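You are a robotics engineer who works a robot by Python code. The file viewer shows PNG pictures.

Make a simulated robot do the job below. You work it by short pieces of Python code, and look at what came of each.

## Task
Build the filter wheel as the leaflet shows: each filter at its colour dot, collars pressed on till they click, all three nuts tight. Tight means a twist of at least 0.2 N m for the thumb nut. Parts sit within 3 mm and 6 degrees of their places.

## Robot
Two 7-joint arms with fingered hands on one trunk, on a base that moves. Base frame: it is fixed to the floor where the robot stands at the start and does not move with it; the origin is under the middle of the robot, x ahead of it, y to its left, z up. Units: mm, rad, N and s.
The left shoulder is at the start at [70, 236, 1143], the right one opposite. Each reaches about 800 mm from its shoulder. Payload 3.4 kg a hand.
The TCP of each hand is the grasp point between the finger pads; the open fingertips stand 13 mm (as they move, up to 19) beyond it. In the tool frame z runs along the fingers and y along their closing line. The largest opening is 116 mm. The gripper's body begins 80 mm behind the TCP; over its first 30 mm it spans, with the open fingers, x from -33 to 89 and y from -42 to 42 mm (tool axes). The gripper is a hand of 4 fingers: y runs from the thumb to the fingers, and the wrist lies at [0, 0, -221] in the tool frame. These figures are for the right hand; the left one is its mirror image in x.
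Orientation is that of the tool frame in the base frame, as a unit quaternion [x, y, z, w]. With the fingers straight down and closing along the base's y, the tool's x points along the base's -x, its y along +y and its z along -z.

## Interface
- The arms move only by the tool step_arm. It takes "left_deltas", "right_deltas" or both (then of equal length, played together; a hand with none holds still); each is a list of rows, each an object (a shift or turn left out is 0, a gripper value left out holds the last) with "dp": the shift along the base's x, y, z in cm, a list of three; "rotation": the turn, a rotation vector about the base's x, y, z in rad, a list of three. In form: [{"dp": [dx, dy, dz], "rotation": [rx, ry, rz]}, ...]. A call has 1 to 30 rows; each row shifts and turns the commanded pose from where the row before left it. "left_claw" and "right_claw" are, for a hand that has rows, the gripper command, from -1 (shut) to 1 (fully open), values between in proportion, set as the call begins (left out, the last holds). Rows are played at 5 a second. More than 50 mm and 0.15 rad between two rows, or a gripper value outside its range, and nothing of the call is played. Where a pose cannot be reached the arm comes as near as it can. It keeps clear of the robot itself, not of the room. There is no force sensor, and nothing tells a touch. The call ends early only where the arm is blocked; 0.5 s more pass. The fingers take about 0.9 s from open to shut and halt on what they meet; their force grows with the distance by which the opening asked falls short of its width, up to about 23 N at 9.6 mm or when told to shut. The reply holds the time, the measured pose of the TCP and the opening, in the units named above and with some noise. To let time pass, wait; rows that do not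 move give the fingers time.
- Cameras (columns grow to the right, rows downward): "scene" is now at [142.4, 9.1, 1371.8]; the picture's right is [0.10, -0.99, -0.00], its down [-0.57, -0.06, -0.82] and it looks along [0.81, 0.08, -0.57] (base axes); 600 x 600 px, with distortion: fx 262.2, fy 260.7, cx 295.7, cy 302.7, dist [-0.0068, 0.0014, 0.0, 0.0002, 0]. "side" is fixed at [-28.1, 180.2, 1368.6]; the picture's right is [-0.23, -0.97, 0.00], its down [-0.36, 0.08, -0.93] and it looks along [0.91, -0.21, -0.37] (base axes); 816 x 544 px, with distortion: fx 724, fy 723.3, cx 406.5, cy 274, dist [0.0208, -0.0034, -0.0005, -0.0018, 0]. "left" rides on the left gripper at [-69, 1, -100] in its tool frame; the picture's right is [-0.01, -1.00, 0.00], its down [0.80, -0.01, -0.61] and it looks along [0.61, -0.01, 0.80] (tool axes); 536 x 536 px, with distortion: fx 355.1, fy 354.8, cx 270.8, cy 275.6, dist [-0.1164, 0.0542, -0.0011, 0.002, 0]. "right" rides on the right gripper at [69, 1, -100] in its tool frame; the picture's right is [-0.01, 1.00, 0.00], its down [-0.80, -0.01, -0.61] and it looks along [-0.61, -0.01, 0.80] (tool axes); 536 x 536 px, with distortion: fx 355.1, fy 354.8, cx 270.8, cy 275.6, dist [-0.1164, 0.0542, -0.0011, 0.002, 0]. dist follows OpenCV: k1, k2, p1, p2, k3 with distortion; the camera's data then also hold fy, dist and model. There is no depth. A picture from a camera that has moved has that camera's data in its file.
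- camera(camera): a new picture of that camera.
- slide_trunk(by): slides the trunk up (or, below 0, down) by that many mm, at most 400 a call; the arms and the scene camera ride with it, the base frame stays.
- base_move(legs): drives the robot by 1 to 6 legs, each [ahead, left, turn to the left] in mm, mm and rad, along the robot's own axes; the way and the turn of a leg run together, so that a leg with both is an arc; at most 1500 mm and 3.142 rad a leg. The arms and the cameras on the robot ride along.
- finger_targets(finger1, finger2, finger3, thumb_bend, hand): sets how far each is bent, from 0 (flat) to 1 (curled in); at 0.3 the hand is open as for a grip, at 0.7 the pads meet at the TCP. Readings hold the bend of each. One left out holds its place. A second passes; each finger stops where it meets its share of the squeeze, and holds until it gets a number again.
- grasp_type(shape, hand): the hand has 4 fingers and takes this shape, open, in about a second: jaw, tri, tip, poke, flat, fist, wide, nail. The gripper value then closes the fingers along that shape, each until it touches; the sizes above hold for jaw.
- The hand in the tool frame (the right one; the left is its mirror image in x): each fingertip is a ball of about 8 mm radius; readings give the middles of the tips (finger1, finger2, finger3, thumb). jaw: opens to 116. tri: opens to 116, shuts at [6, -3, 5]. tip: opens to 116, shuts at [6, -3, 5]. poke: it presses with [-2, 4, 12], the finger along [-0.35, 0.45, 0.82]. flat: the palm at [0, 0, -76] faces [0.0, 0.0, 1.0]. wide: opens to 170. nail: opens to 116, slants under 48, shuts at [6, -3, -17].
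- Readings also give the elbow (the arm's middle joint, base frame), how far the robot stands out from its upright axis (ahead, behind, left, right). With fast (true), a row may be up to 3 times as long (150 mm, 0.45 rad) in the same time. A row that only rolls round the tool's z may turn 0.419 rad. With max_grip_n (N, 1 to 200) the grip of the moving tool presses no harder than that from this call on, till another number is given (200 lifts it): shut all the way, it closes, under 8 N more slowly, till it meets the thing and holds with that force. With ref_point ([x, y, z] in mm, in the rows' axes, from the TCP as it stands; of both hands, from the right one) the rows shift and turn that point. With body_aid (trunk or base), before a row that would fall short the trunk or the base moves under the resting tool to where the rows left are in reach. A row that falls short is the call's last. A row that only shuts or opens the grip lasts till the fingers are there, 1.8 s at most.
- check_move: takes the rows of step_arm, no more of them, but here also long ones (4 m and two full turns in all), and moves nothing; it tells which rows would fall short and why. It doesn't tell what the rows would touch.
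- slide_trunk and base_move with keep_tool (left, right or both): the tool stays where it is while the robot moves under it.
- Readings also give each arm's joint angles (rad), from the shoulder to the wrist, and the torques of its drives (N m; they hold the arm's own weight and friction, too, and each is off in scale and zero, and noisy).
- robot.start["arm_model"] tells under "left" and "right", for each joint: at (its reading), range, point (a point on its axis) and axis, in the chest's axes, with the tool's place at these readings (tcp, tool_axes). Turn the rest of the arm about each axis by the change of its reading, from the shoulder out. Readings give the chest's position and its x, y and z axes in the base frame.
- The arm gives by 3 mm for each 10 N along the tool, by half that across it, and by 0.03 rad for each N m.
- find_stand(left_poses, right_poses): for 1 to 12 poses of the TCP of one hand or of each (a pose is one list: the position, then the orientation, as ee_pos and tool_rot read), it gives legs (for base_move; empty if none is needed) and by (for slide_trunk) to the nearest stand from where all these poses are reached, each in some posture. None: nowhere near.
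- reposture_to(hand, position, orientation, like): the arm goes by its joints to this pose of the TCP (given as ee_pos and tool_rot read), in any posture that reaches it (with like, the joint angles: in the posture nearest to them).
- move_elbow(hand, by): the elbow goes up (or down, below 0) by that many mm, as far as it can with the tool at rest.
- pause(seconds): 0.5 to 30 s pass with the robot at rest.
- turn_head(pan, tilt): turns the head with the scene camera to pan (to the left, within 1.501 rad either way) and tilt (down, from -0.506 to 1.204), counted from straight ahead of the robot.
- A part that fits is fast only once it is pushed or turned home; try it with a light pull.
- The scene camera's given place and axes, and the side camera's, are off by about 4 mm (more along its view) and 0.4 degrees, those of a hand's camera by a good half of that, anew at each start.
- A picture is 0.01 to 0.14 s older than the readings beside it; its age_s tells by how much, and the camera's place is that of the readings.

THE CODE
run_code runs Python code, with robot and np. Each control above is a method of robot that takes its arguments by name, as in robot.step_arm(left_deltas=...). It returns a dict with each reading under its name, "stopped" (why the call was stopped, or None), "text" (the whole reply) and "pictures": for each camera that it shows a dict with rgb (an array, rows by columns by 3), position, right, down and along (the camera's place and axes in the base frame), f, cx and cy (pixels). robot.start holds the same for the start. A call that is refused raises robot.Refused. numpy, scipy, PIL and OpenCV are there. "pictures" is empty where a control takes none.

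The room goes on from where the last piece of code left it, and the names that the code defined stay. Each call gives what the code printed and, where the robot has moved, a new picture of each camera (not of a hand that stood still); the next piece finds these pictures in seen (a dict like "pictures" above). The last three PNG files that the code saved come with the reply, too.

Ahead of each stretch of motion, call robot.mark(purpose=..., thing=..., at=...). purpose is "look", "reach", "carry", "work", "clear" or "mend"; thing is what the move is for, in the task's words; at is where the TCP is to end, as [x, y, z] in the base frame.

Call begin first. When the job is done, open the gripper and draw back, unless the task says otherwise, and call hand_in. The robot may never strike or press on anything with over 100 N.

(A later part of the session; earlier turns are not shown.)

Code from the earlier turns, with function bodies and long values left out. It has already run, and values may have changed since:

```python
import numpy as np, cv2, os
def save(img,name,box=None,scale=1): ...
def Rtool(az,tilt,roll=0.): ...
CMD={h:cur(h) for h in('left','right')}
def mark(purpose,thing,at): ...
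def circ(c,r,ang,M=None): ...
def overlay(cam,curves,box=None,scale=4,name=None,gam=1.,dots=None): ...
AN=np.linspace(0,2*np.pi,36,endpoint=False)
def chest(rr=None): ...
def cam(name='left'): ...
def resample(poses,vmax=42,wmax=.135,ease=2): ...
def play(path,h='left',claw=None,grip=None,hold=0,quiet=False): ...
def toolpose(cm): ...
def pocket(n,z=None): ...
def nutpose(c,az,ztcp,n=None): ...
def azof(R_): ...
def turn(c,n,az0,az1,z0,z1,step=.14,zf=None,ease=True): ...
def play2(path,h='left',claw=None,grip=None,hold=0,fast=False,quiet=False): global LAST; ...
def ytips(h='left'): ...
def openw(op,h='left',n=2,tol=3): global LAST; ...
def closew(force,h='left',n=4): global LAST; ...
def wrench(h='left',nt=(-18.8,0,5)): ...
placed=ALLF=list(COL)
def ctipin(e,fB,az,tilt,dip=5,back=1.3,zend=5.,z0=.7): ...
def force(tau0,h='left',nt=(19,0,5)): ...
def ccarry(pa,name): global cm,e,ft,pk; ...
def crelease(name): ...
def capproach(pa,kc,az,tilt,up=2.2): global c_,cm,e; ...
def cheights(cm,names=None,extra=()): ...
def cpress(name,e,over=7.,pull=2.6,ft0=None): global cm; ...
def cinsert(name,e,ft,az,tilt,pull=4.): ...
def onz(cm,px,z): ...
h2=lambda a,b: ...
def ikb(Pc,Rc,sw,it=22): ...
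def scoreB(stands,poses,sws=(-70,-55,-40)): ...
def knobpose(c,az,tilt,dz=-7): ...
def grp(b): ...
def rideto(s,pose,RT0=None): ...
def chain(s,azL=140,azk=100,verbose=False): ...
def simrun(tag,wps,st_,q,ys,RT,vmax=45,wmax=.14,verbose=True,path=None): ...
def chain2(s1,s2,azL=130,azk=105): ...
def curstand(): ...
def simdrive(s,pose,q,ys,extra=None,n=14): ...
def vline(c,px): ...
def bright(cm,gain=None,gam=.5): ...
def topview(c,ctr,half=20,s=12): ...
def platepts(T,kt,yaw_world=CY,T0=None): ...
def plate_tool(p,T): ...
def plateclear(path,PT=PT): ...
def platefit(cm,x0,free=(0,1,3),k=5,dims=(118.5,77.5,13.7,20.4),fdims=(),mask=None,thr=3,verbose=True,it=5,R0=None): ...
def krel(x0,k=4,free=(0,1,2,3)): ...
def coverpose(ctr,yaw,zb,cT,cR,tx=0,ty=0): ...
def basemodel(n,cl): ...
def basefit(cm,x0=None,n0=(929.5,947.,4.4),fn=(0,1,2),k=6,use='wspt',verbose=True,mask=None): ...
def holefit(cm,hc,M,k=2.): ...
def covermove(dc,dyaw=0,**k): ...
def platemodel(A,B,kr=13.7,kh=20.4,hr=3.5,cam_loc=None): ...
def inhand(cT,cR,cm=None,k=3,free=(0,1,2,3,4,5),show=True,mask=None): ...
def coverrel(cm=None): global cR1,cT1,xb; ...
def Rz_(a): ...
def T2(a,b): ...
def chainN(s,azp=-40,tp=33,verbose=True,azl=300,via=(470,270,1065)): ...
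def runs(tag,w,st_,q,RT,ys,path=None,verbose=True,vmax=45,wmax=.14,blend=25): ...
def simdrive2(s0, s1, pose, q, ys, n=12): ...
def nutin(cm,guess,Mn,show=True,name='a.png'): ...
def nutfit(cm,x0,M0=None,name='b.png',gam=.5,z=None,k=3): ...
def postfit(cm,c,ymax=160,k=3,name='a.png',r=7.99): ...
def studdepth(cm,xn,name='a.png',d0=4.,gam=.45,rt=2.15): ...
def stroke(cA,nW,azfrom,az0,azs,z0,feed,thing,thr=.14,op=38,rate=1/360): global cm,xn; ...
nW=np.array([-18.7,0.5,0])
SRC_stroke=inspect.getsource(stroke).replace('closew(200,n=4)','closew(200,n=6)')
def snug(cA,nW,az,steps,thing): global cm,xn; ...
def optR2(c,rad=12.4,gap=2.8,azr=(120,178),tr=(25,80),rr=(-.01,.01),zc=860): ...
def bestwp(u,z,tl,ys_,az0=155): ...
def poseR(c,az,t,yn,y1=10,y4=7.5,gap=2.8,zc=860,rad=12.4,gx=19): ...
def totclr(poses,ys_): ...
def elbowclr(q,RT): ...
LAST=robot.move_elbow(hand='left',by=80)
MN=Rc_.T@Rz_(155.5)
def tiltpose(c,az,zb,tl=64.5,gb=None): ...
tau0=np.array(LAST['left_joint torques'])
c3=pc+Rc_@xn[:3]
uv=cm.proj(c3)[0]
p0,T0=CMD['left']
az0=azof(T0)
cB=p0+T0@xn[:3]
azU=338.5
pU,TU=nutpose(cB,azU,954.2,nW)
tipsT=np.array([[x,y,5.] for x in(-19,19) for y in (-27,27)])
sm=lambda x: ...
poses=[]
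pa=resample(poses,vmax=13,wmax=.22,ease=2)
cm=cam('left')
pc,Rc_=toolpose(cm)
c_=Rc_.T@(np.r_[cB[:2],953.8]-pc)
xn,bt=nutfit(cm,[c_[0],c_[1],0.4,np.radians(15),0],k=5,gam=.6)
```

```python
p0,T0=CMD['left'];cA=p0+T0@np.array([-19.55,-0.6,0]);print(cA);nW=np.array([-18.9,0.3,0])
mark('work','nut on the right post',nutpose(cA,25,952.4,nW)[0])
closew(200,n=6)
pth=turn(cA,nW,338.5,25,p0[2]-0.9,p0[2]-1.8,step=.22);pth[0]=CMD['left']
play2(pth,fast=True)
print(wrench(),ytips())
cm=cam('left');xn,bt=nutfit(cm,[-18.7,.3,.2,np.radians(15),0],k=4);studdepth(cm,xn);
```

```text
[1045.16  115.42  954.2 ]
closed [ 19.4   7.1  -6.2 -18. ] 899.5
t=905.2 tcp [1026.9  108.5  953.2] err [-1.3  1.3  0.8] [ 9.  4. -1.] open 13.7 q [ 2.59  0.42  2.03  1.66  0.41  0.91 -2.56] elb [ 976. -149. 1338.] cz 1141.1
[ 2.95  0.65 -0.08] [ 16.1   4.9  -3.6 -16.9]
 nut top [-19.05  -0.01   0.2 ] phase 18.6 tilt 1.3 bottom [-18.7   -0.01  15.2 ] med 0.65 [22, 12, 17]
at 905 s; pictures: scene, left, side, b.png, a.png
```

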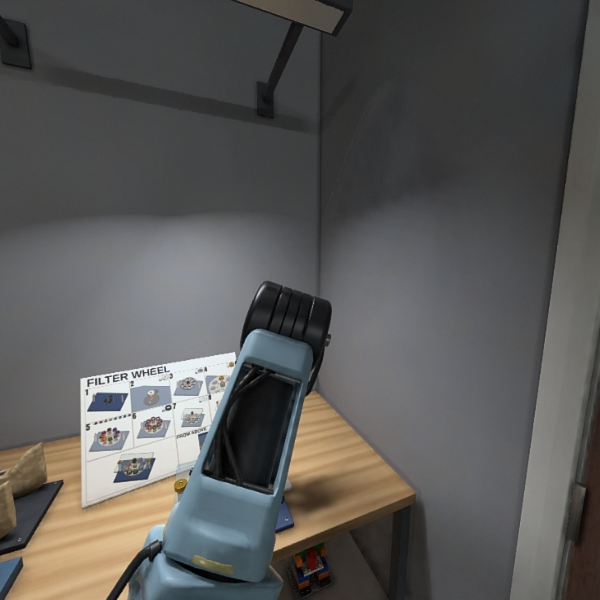

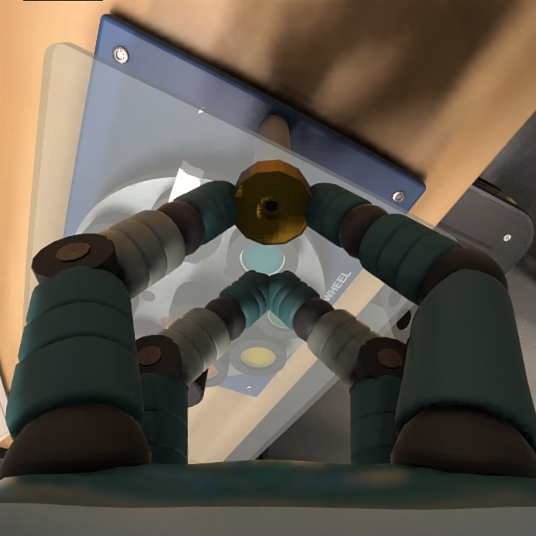

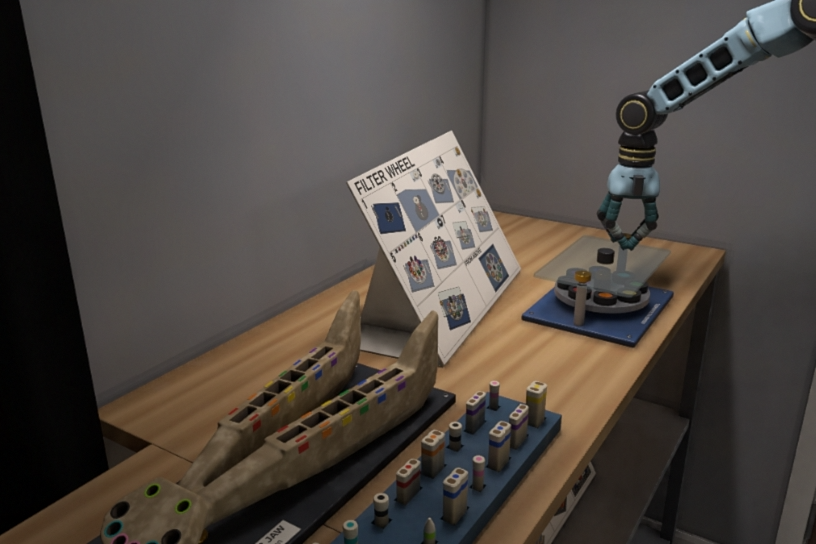

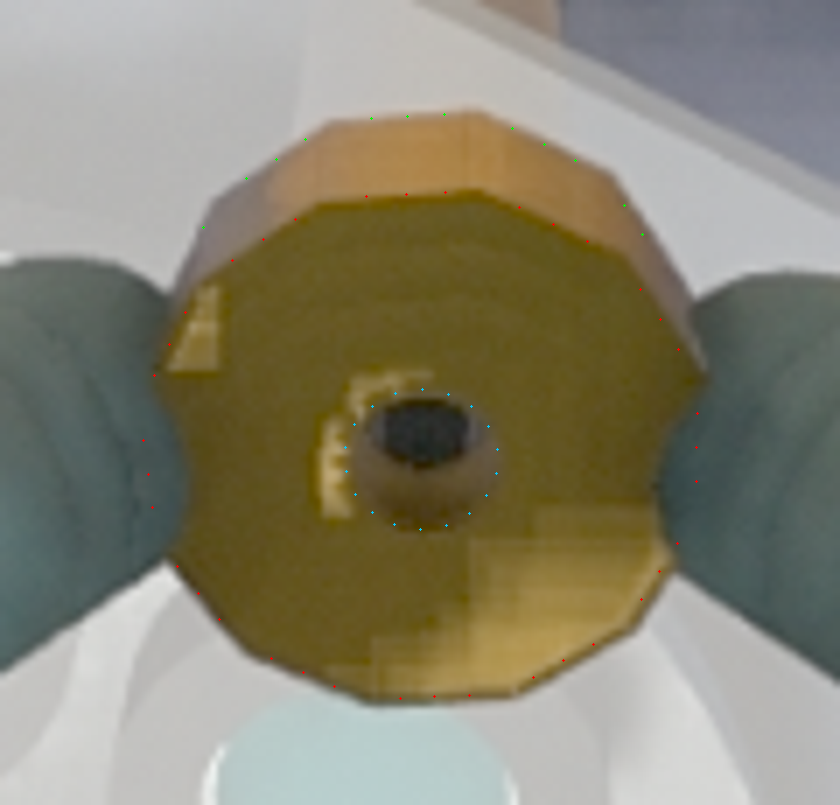

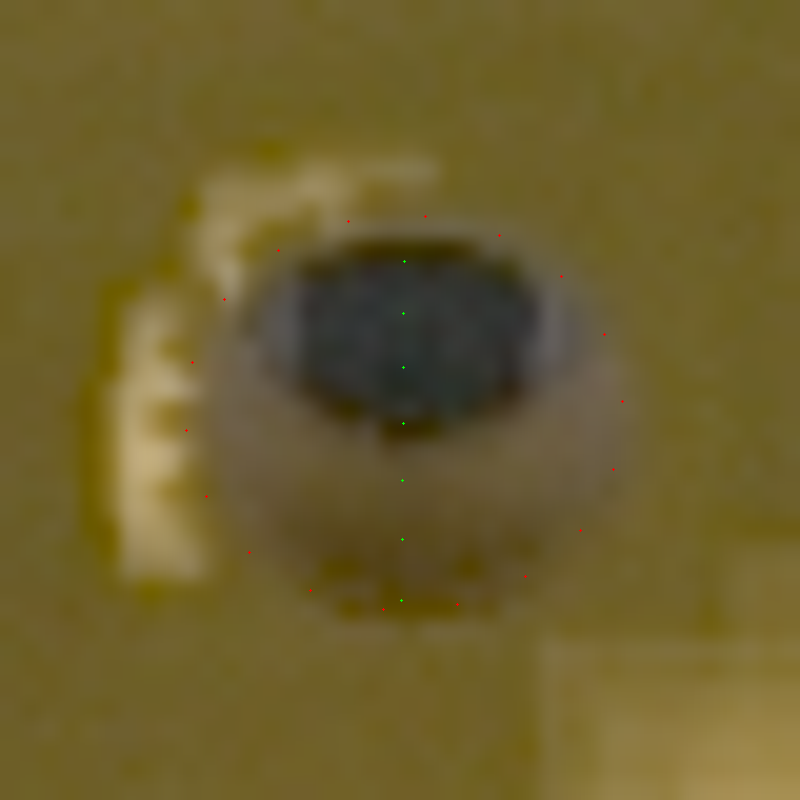

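```python
def phasefit():
    global xn
    import io,contextlib
    best=None
    for ph in (3,13,23):
        for xg in (-19.6,-18.4):
            b=io.StringIO()
            with contextlib.redirect_stdout(b): x_,_=nutfit(cm,[xg,.3,xn[2],np.radians(ph),0],name=None)
            t=b.getvalue();md=float(t.split('med')[1].split()[0]);n=sum(eval(t[t.rindex('['):]))
            if n>40 and (best is None or md<best[0]): best=(md,x_)
    if best: xn=best[1]
    return np.degrees(xn[3])%30
def nextaz(azc,hi=364):
    a=azc+phasefit()-15;return a+30*np.floor((hi-a)/30)
azc=25
for z0 in (953.1,952.3):
    a0=nextaz(azc);print('grip at',a0)
    azc=stroke(cA,nW,azc,a0,(25,),z0,1.0,'nut on the right post')
    if abs(wrench()[2])>.16: break
```

```text
grip at 359.9701866225019
open 0 [ 26.5  26.2 -26.9 -27.2] 906.5
free [-0.29 -0.24 -0.01] [1.782, 0.248, 1.6, 1.628, 1.37, 1.473, 2.808]
closed [ 18.4   4.3  -4.4 -15.8] 912.4
 nut top [-18.53   1.08   0.2 ] phase 13.9 tilt -3.7 bottom [-19.49   1.08  15.17] med 0.51 [21, 13, 18]
gripped [ 1.82  2.04 -0.03]
25 [ 17.1   4.3  -4.4 -16.2] [7.53, -8.33, -3.88, -5.38, -0.44, -0.74, 0.05] [-2.18  3.58 -0.03]
 nut top [-18.4    0.92   0.2 ] phase 6.7 tilt 5.4 bottom [-16.98   0.92  15.13] med 0.34 [23, 4, 15]
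grip at 339.2996998103381
open 0 [ 27.9  26.8 -27.2 -26.9] 919.9
free [-0.37 -0.5   0.05] [1.812, 0.272, 1.613, 1.593, 1.342, 1.454, 2.464]
closed [ 17.2   4.9  -4.9 -16.7] 925.9
 nut top [-18.44   0.39   0.2 ] phase 16.1 tilt -0.3 bottom [-18.5    0.39  15.2 ] med 0.34 [25, 13, 16]
gripped [0.16 0.47 0.02]
25 [ 17.2   4.9  -4.6 -17.8] [8.55, -9.36, -1.76, -5.2, 0.09, 0.33, -0.03] [ 0.43 -1.51 -0.  ]
 nut top [-18.71   0.01   0.2 ] phase 20.3 tilt 1.1 bottom [-18.43   0.01  15.2 ] med 0.31 [25, 12, 14]
at 932 s; pictures: scene, side, b.png, a.png
```

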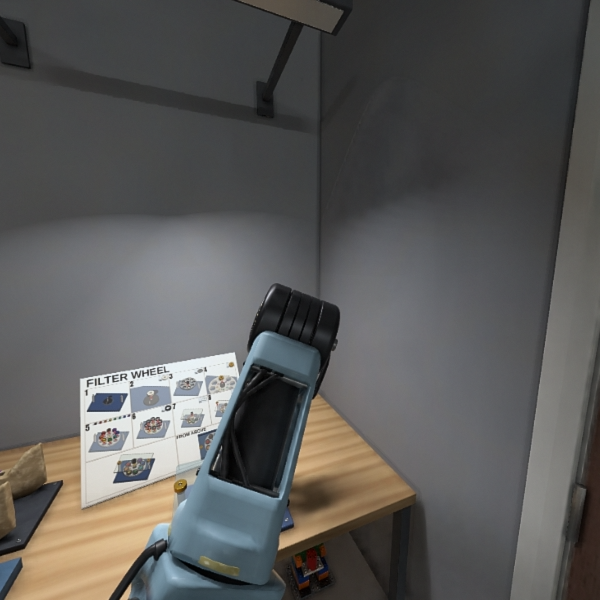

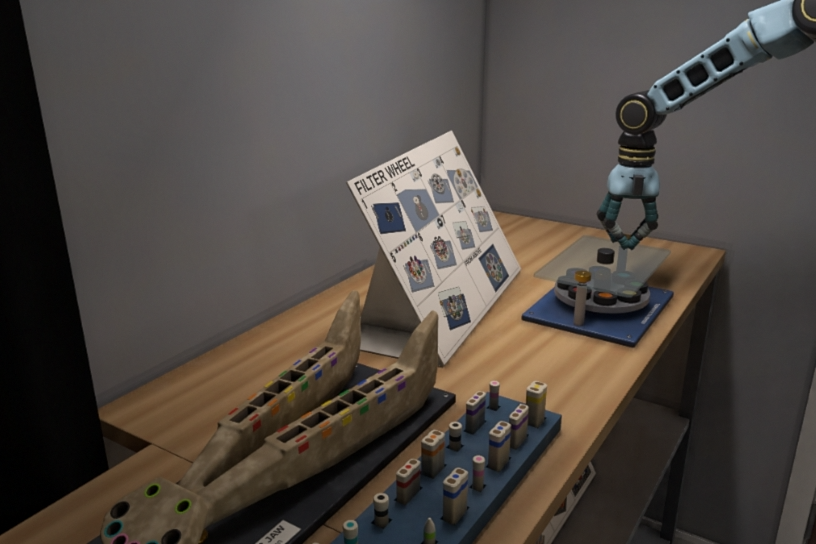

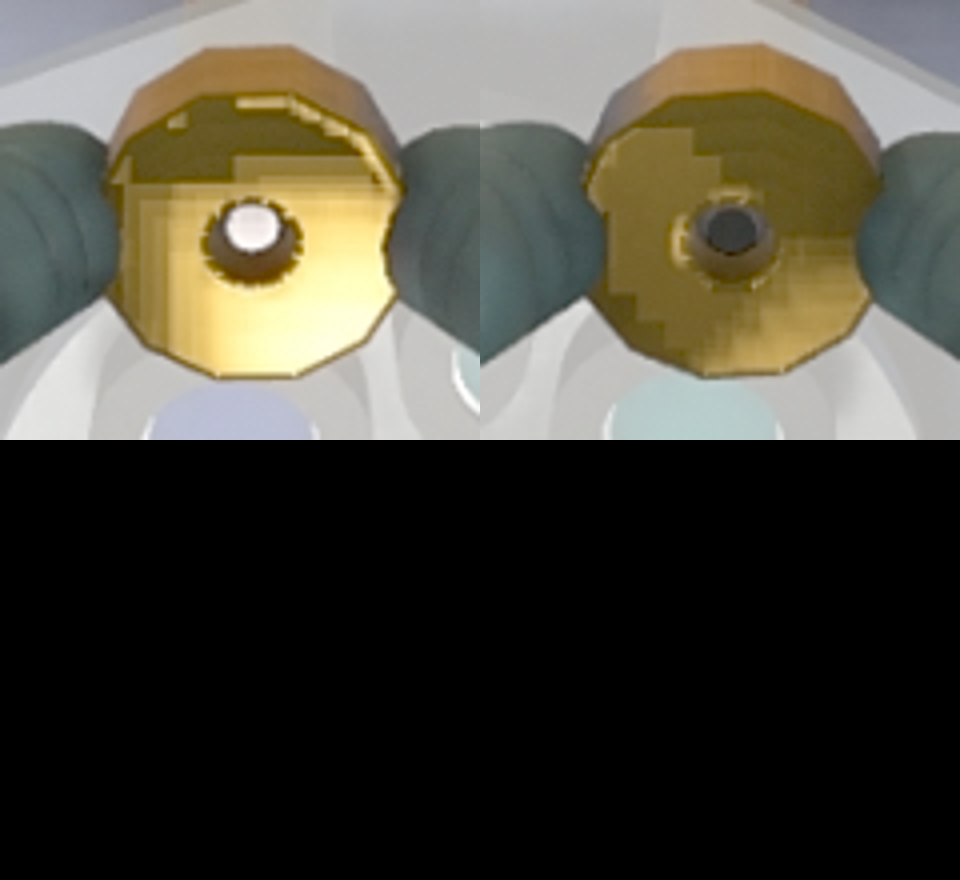

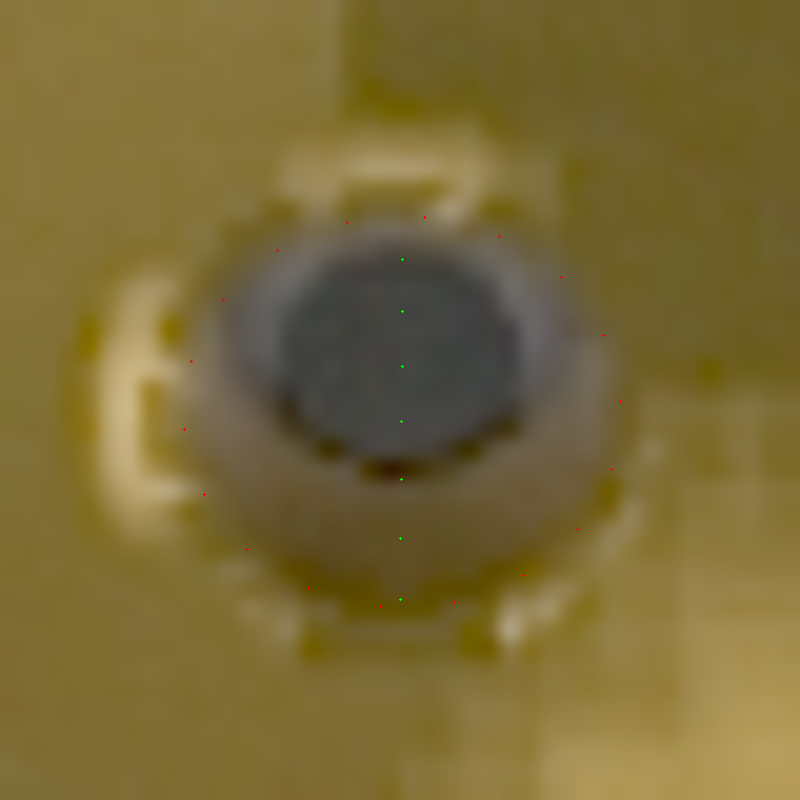

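```python
for z0,segs in ((951.6,(25,)),(951.2,(200,150,110,70,25))):
    a0=nextaz(azc);print('grip at',a0)
    SRC=SRC_stroke.replace("while len(Is)<4","Is=Is[-4:]\n    while len(Is)<4");exec(SRC)
    azc=stroke(cA,nW,azc,a0,segs,z0,0.9,'nut on the right post')
    if abs(wrench()[2])>.14: break
```

```text
grip at 360.4508589181372
open 0 [ 26.8  27.3 -26.6 -27. ] 934.5
free [-0.12 -0.41 -0.04] [1.798, 0.251, 1.597, 1.625, 1.358, 1.471, 2.817]
closed [ 17.9   8.4  -1.9 -16.7] 940.6
 nut top [-17.04   0.36   0.2 ] phase 16.2 tilt 0.1 bottom [-17.03   0.36  15.2 ] med 0.51 [24, 13, 17]
gripped [-2.8   0.39 -0.04]
25 [ 17.9   8.   -1.9 -16. ] [6.68, -6.54, -4.6, -3.31, -1.05, 0.44, -0.01] [-5.88 -1.44 -0.03]
 nut top [-16.21   0.46   0.2 ] phase 15.8 tilt 1.0 bottom [-15.94   0.46  15.2 ] med 0.12 [24, 12, 16]
grip at 355.792778372281
open 0 [ 27.1  26.2 -26.3 -27. ] 948.2
free [-0.58  0.36 -0.05] [1.782, 0.257, 1.592, 1.614, 1.37, 1.485, 2.74]
closed [ 17.1   4.1  -4.9 -15.7] 954.2
 nut top [-18.55   0.1    0.2 ] phase 14.0 tilt -1.5 bottom [-18.93   0.1   15.2 ] med 0.18 [21, 13, 16]
gripped [ 0.24  0.92 -0.01]
200 [ 17.1   4.1  -4.9 -16.4] [11.13, -5.46, -5.28, -4.66, 0.46, -0.05, -0.1] [ 2.14  0.57 -0.1 ]
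 nut top [-19.12   0.07   0.2 ] phase 12.9 tilt -0.3 bottom [-19.21   0.07  15.2 ] med 0.22 [24, 12, 17]
150 [ 17.1   4.1  -4.9 -16.4] [10.89, -5.99, -4.93, -4.69, 0.22, -0.01, -0.15] [ 1.27  0.2  -0.13]
 nut top [-19.11   0.27   0.2 ] phase 12.6 tilt -0.3 bottom [-19.17   0.27  15.2 ] med 0.23 [23, 12, 18]
110 [ 17.1   4.1  -4.9 -15.9] [10.53, -6.95, -4.4, -5.28, 0.24, 0.04, -0.2] [ 1.61 -0.02 -0.17]
 nut top [-19.38   0.32   0.2 ] phase 16.1 tilt -0.6 bottom [-19.53   0.32  15.2 ] med 0.27 [23, 12, 16]
at 961 s; pictures: scene, left, side, b.png, a.png
```

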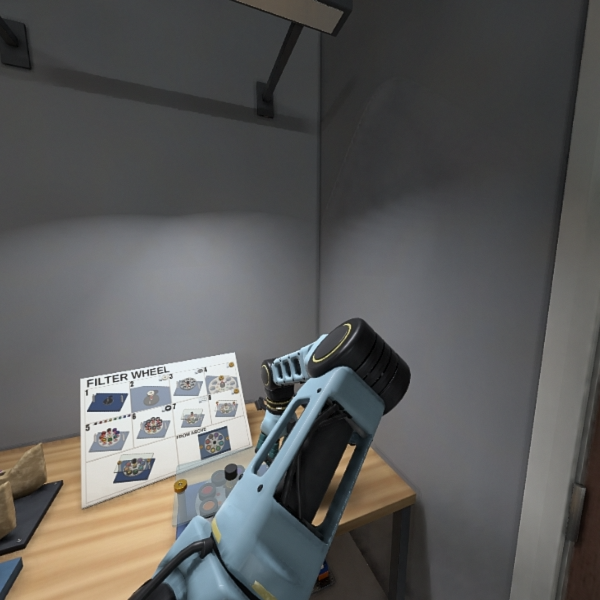

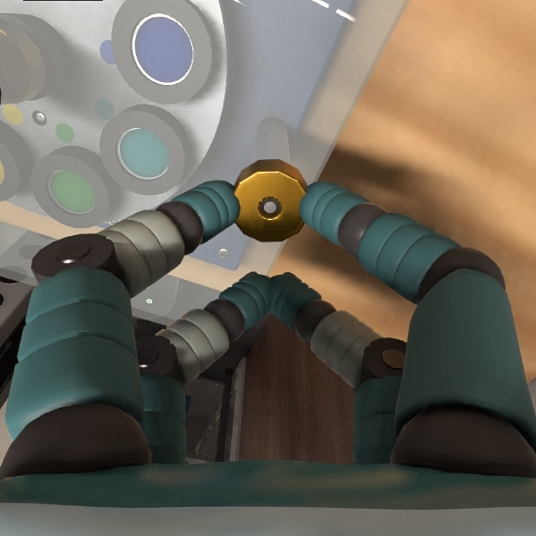

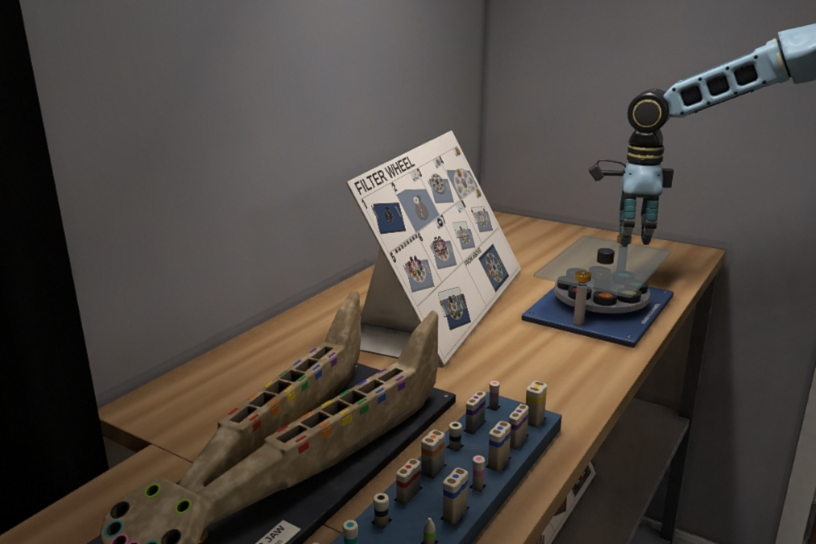

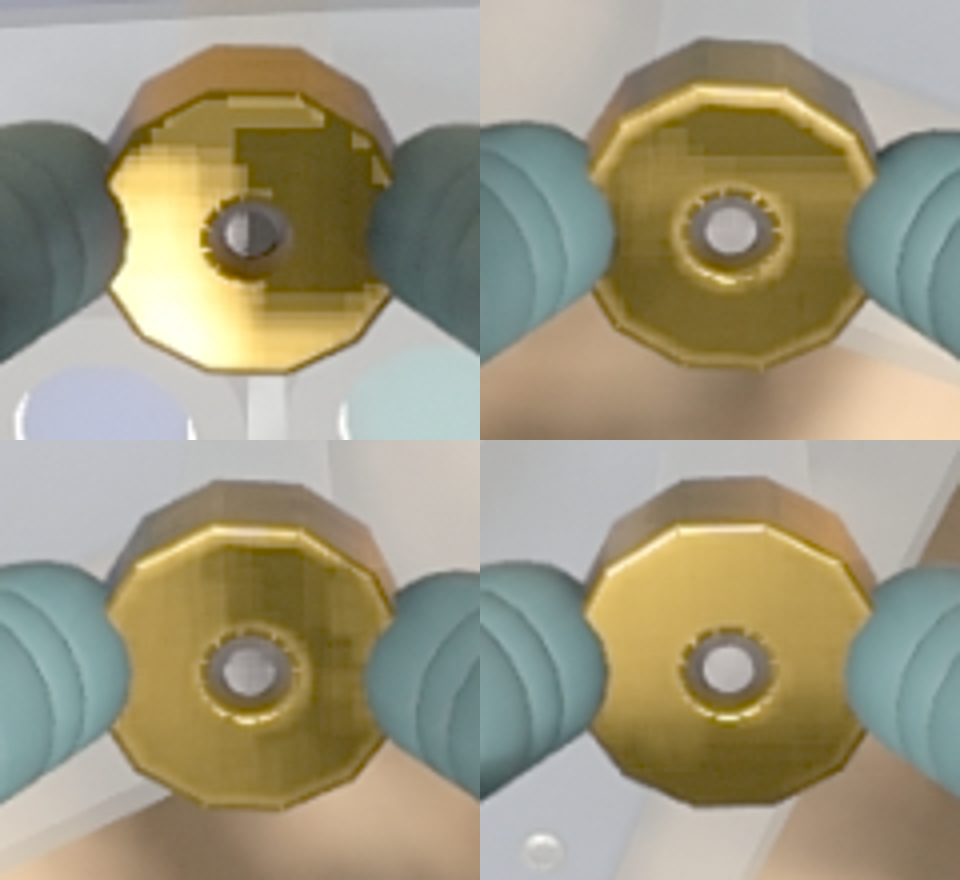

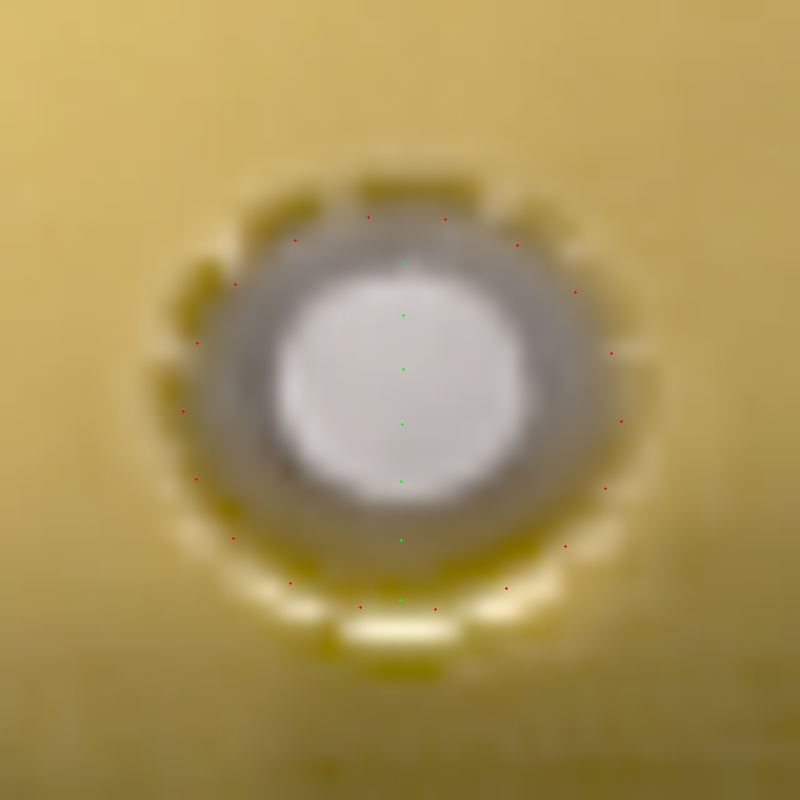

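```python
print('world phase now',(azof(toolpose(cm)[1])+np.degrees(xn[3]))%30)
azc=snug(cA,nW,azc,(90,),'nut on the right post')
if LAST['left_joint torques'][6]>-.44: azc=snug(cA,nW,azc,(75,),'nut on the right post')
```

```text
world phase now 6.779288714778488
90 q7 tau -0.4 [-0.71  0.16 -0.41] phase 19.9 world 20.7 [ 17.1   4.1  -4.9 -16.6]
75 q7 tau -0.12 [-1.21 -7.27 -0.11] phase 1.1 world 16.4 [ 17.1   4.1  -4.9 -15.6]
at 964 s; pictures: scene, left, side, b.png
```

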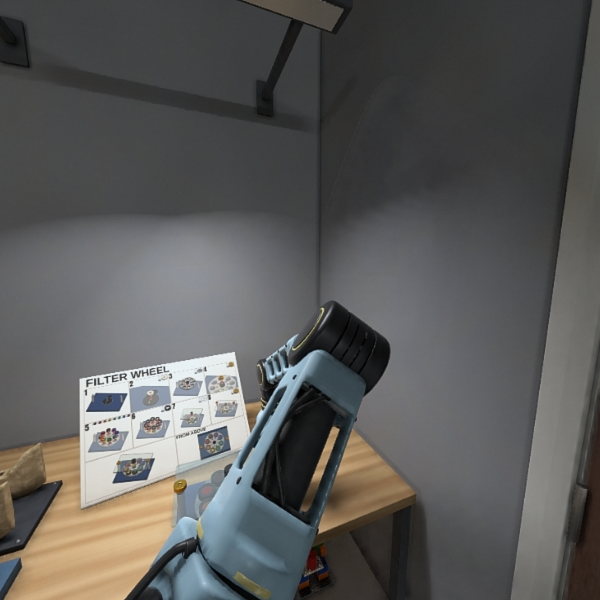

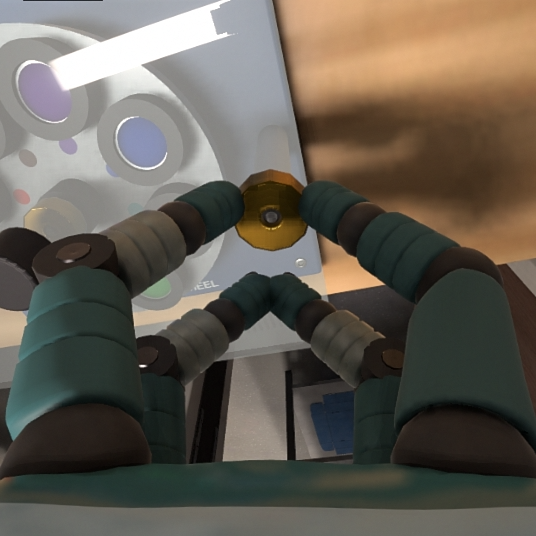

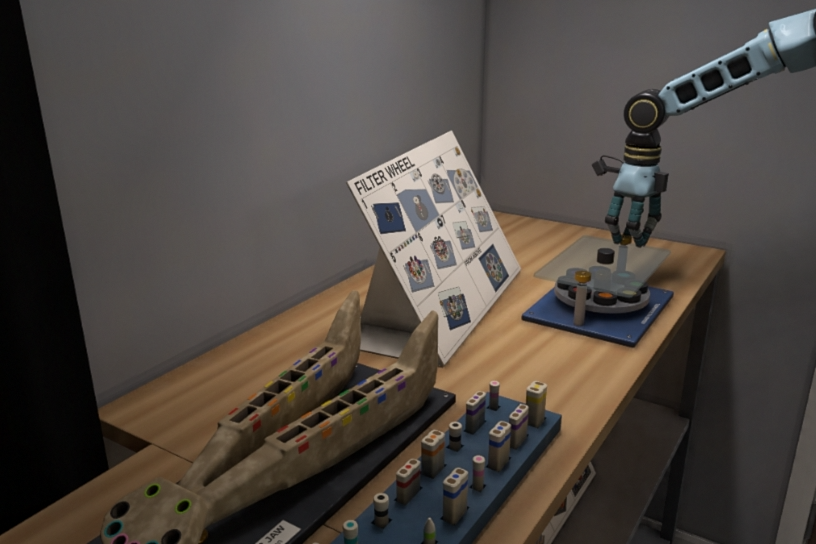

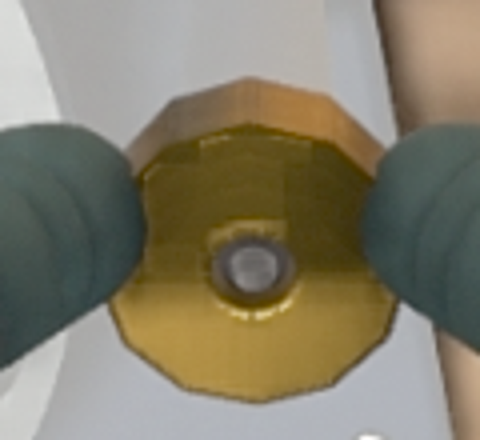

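```python
mark('clear','nut on the right post',(1010,10,1075))
openw(46)
cm=cam('left');ph=phasefit();print('world phase after release',(azof(toolpose(cm)[1])+ph)%30,xn.round(2));studdepth(cm,xn,'c.png')
p0,T0=CMD['left']
w=[(p0+[0,0,40],T0),(np.array([1025,70,1055.]),Rtool(100,15)),(np.array([1010,10,1075.]),Rtool(125,30))]
pa,q=runs('clear',w,CMD['left'],np.array(LAST['left_joint angles']),chest(),[50]*4,vmax=40,blend=15)
```

```text
open 0 [ 32.7  30.5 -31.1 -31. ] 965.7
world phase after release 19.915975300762327 [-19.53   0.36   0.2    0.08   0.01]
clear n 12 jm 0.03(q2) e3.6 arm 181 hand 34 [ 2.65 -0.37  2.07  2.13  0.15  0.87 -0.45] sw -38 [34, 38, 50, 61, 72, 85, 99, 106, 114, 122, 130, 133]
at 966 s; pictures: scene, left, side, c.png
```

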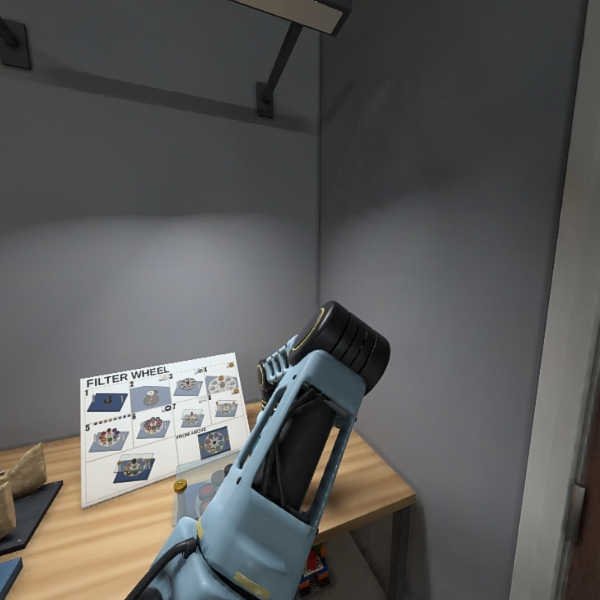

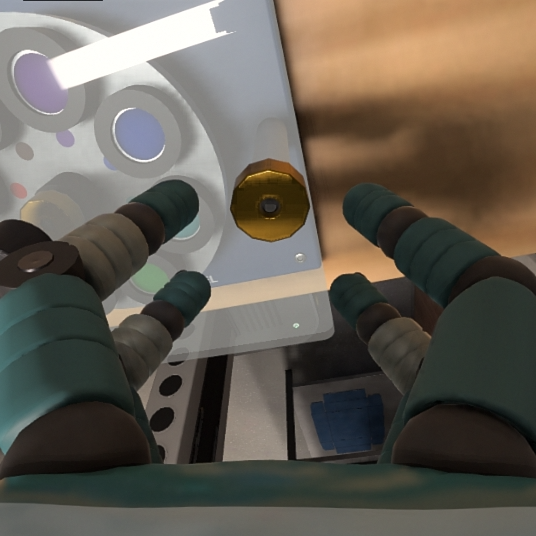

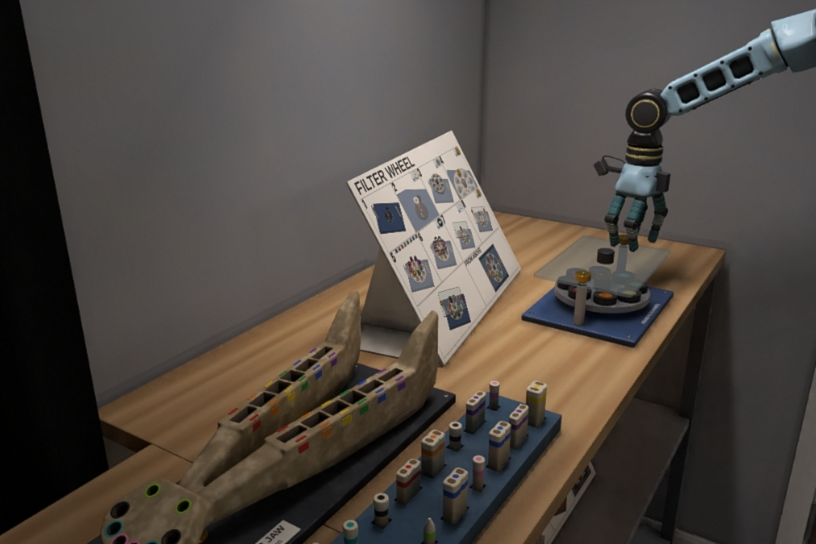

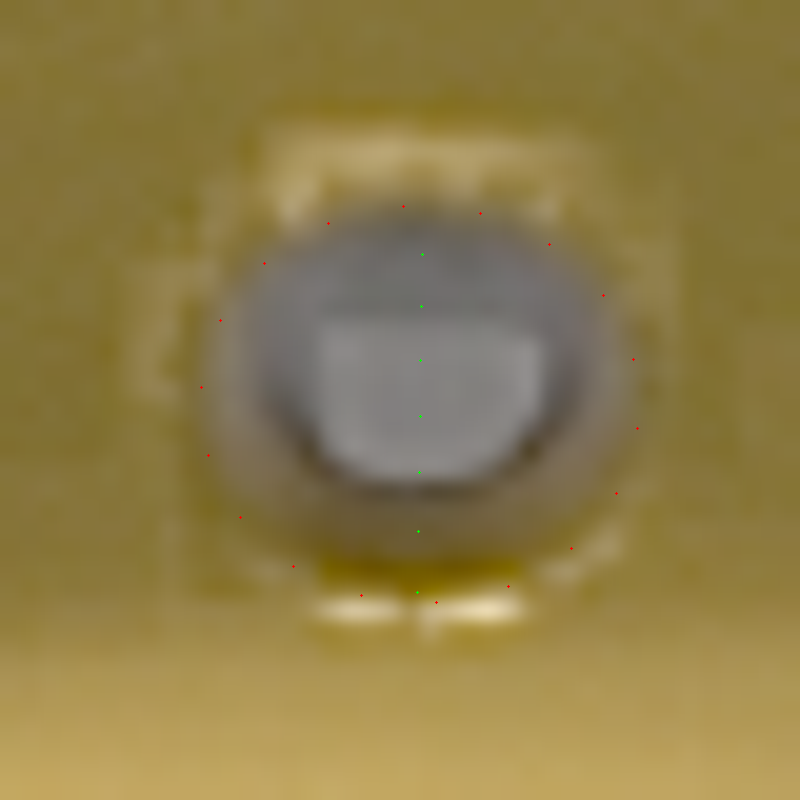

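```python
w=[(p0+[0,0,40],T0),(np.array([1030,80,1050.]),Rtool(75,3)),(np.array([1000,55,1100.]),Rtool(70,8))]
pa,q=runs('clear',w,CMD['left'],np.array(LAST['left_joint angles']),chest(),[66]*4,vmax=40,blend=15)
mark('clear','nut on the right post',w[-1][0])
play(pa,claw=1.0,hold=1)
cm=cam('left');overlay(cm,[],None,2,'a.png',gam=1.1)
cd=cam('side');uv=cd.proj(np.r_[940,117,915])[0];overlay(cd,[],(uv[0]-90,uv[1]-65,uv[0]+90,uv[1]+65),6,'b.png',gam=.7);
```

```text
clear n 8 jm 0.33(q2) e0.1 arm 181 hand 50 [ 2.6  -0.08  1.69  1.88  0.62  1.19 -2.  ] sw -36 [50, 53, 62, 81, 102, 124, 145, 154]
t=967.9 tcp [ 999.9   54.6 1102.2] err [-0.1 -0.4  2.2] [ 2. 10.  5.] open 115.0 q [ 2.6  -0.08  1.69  1.88  0.62  1.19 -2.  ] elb [ 994. -276. 1375.] cz 1142.1
at 968 s; pictures: scene, left, side, a.png, b.png
```

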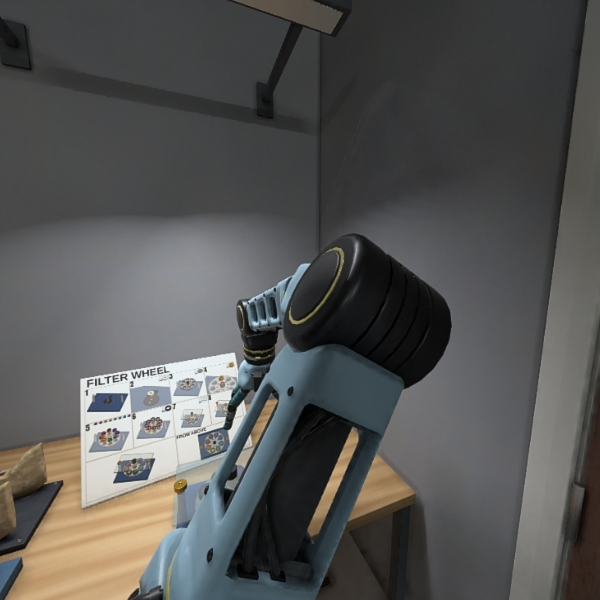

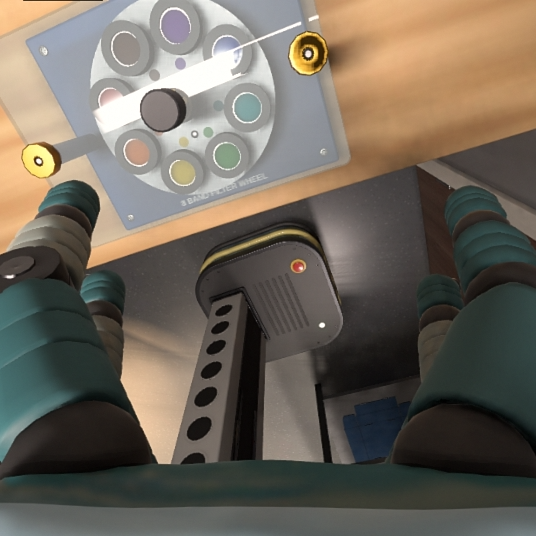

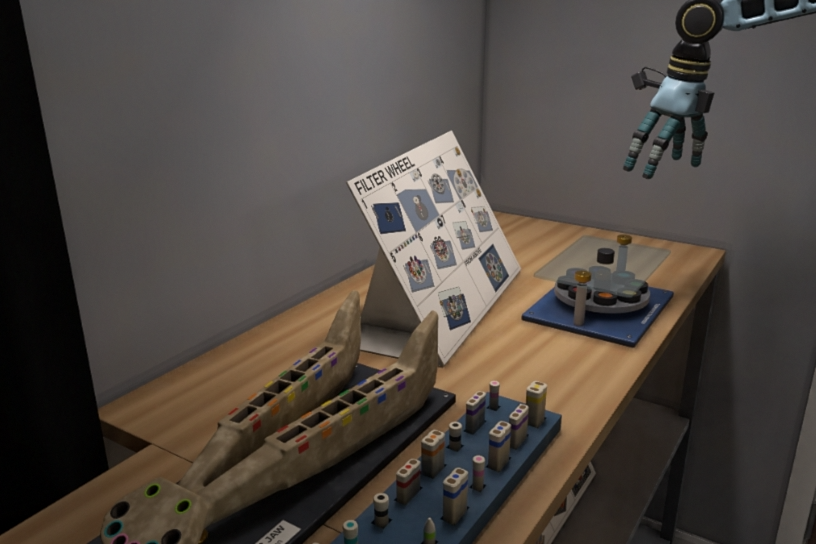

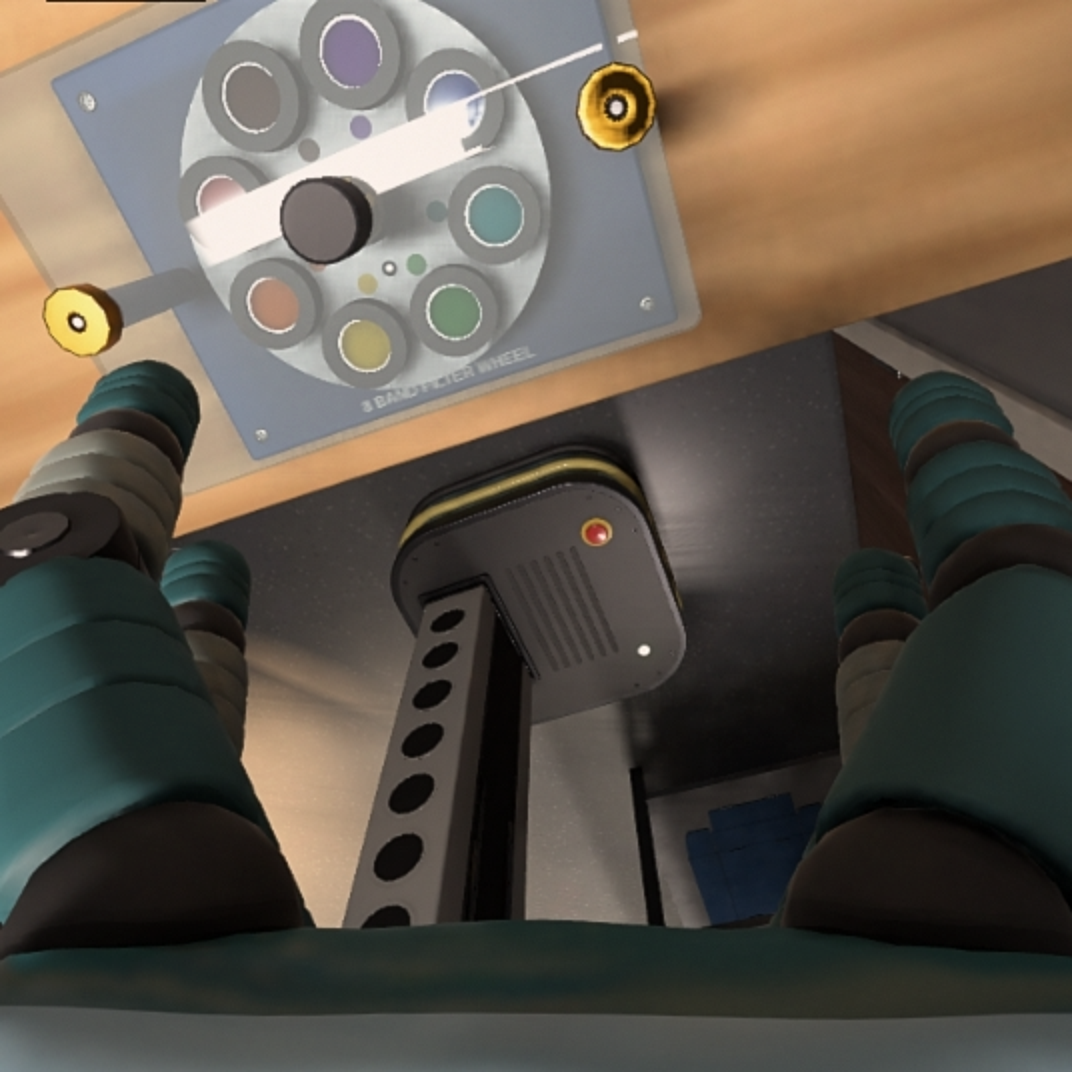

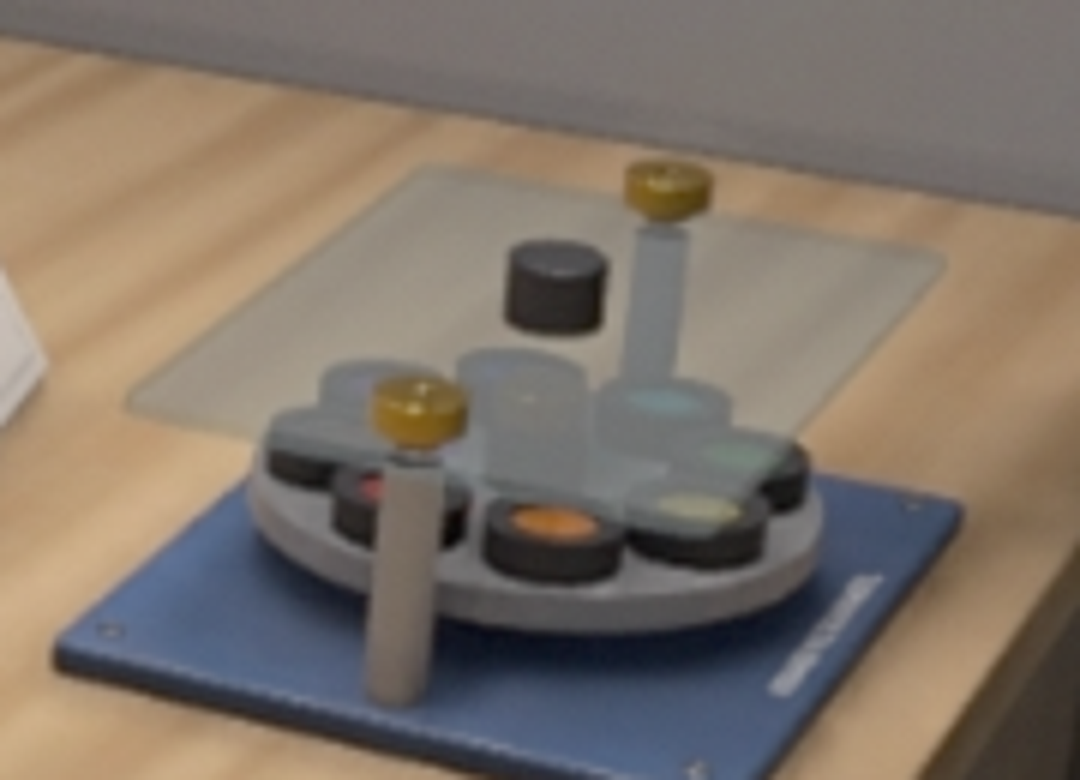

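```python
cm=cam('left')
tv=np.ascontiguousarray(topview(cm,np.array([940.4,117.3,897.]),half=125,s=4))
for n in ALLF:
    c=pocket(n);cv2.circle(tv,(int((c[0]-940.4+125)*4),int((125-(c[1]-117.3))*4)),76,(255,0,0),1);cv2.putText(tv,n,(int((c[0]-940.4+125)*4)-30,int((125-(c[1]-117.3))*4)),0,.6,(0,0,0),1)
save(tv,'a.png')
cd=cam('side');print(cd.proj(np.array([[594.3,393.7,1113.7],[615.9,244.5,853.1],[520.3,330.2,988.3]])).round(1))
overlay(cd,[np.array([[594.3,393.7,1113.7],[615.9,244.5,853.1],[520.3,330.2,988.3],[518.9,207.4,989.2]])],(280,160,500,400),4,'b.png',gam=.8);
```

```text
[[346.5 181.3]
 [443.5 364.8]
 [355.1 289.8]]
at 968 s; pictures: a.png, b.png
```

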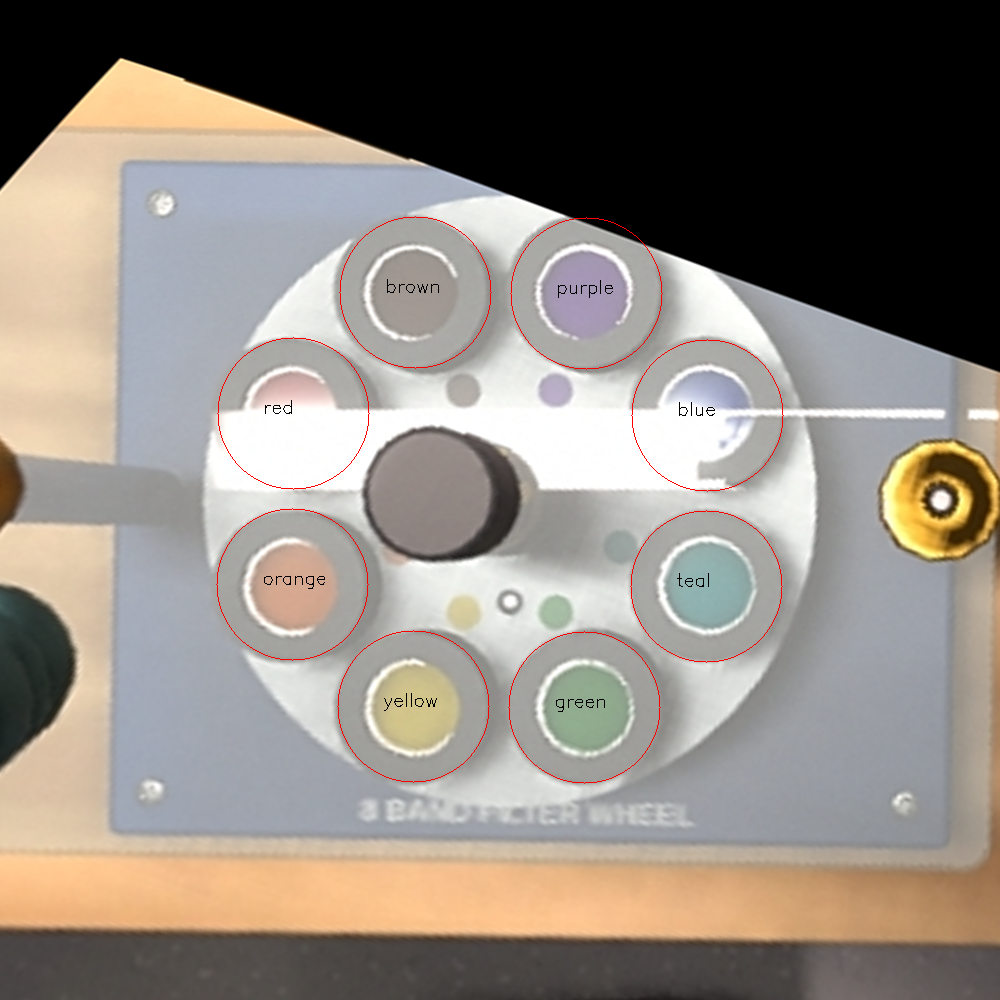

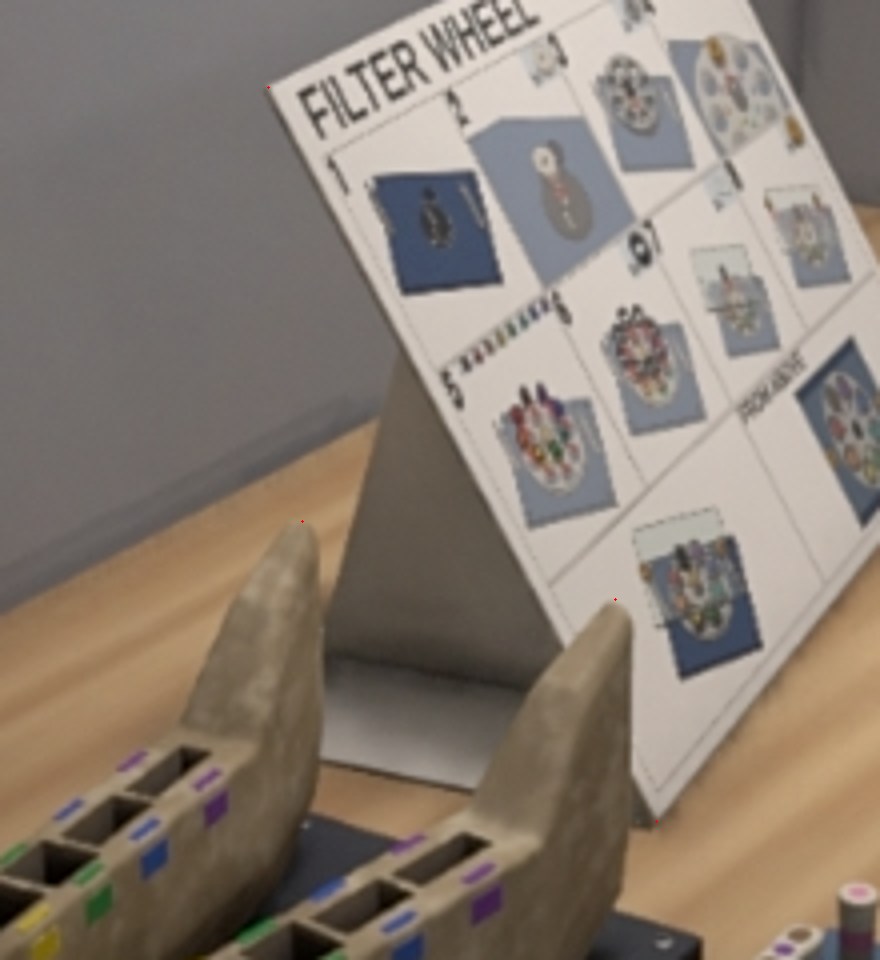

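Request:
hand_in()

```text
Handed in.
```

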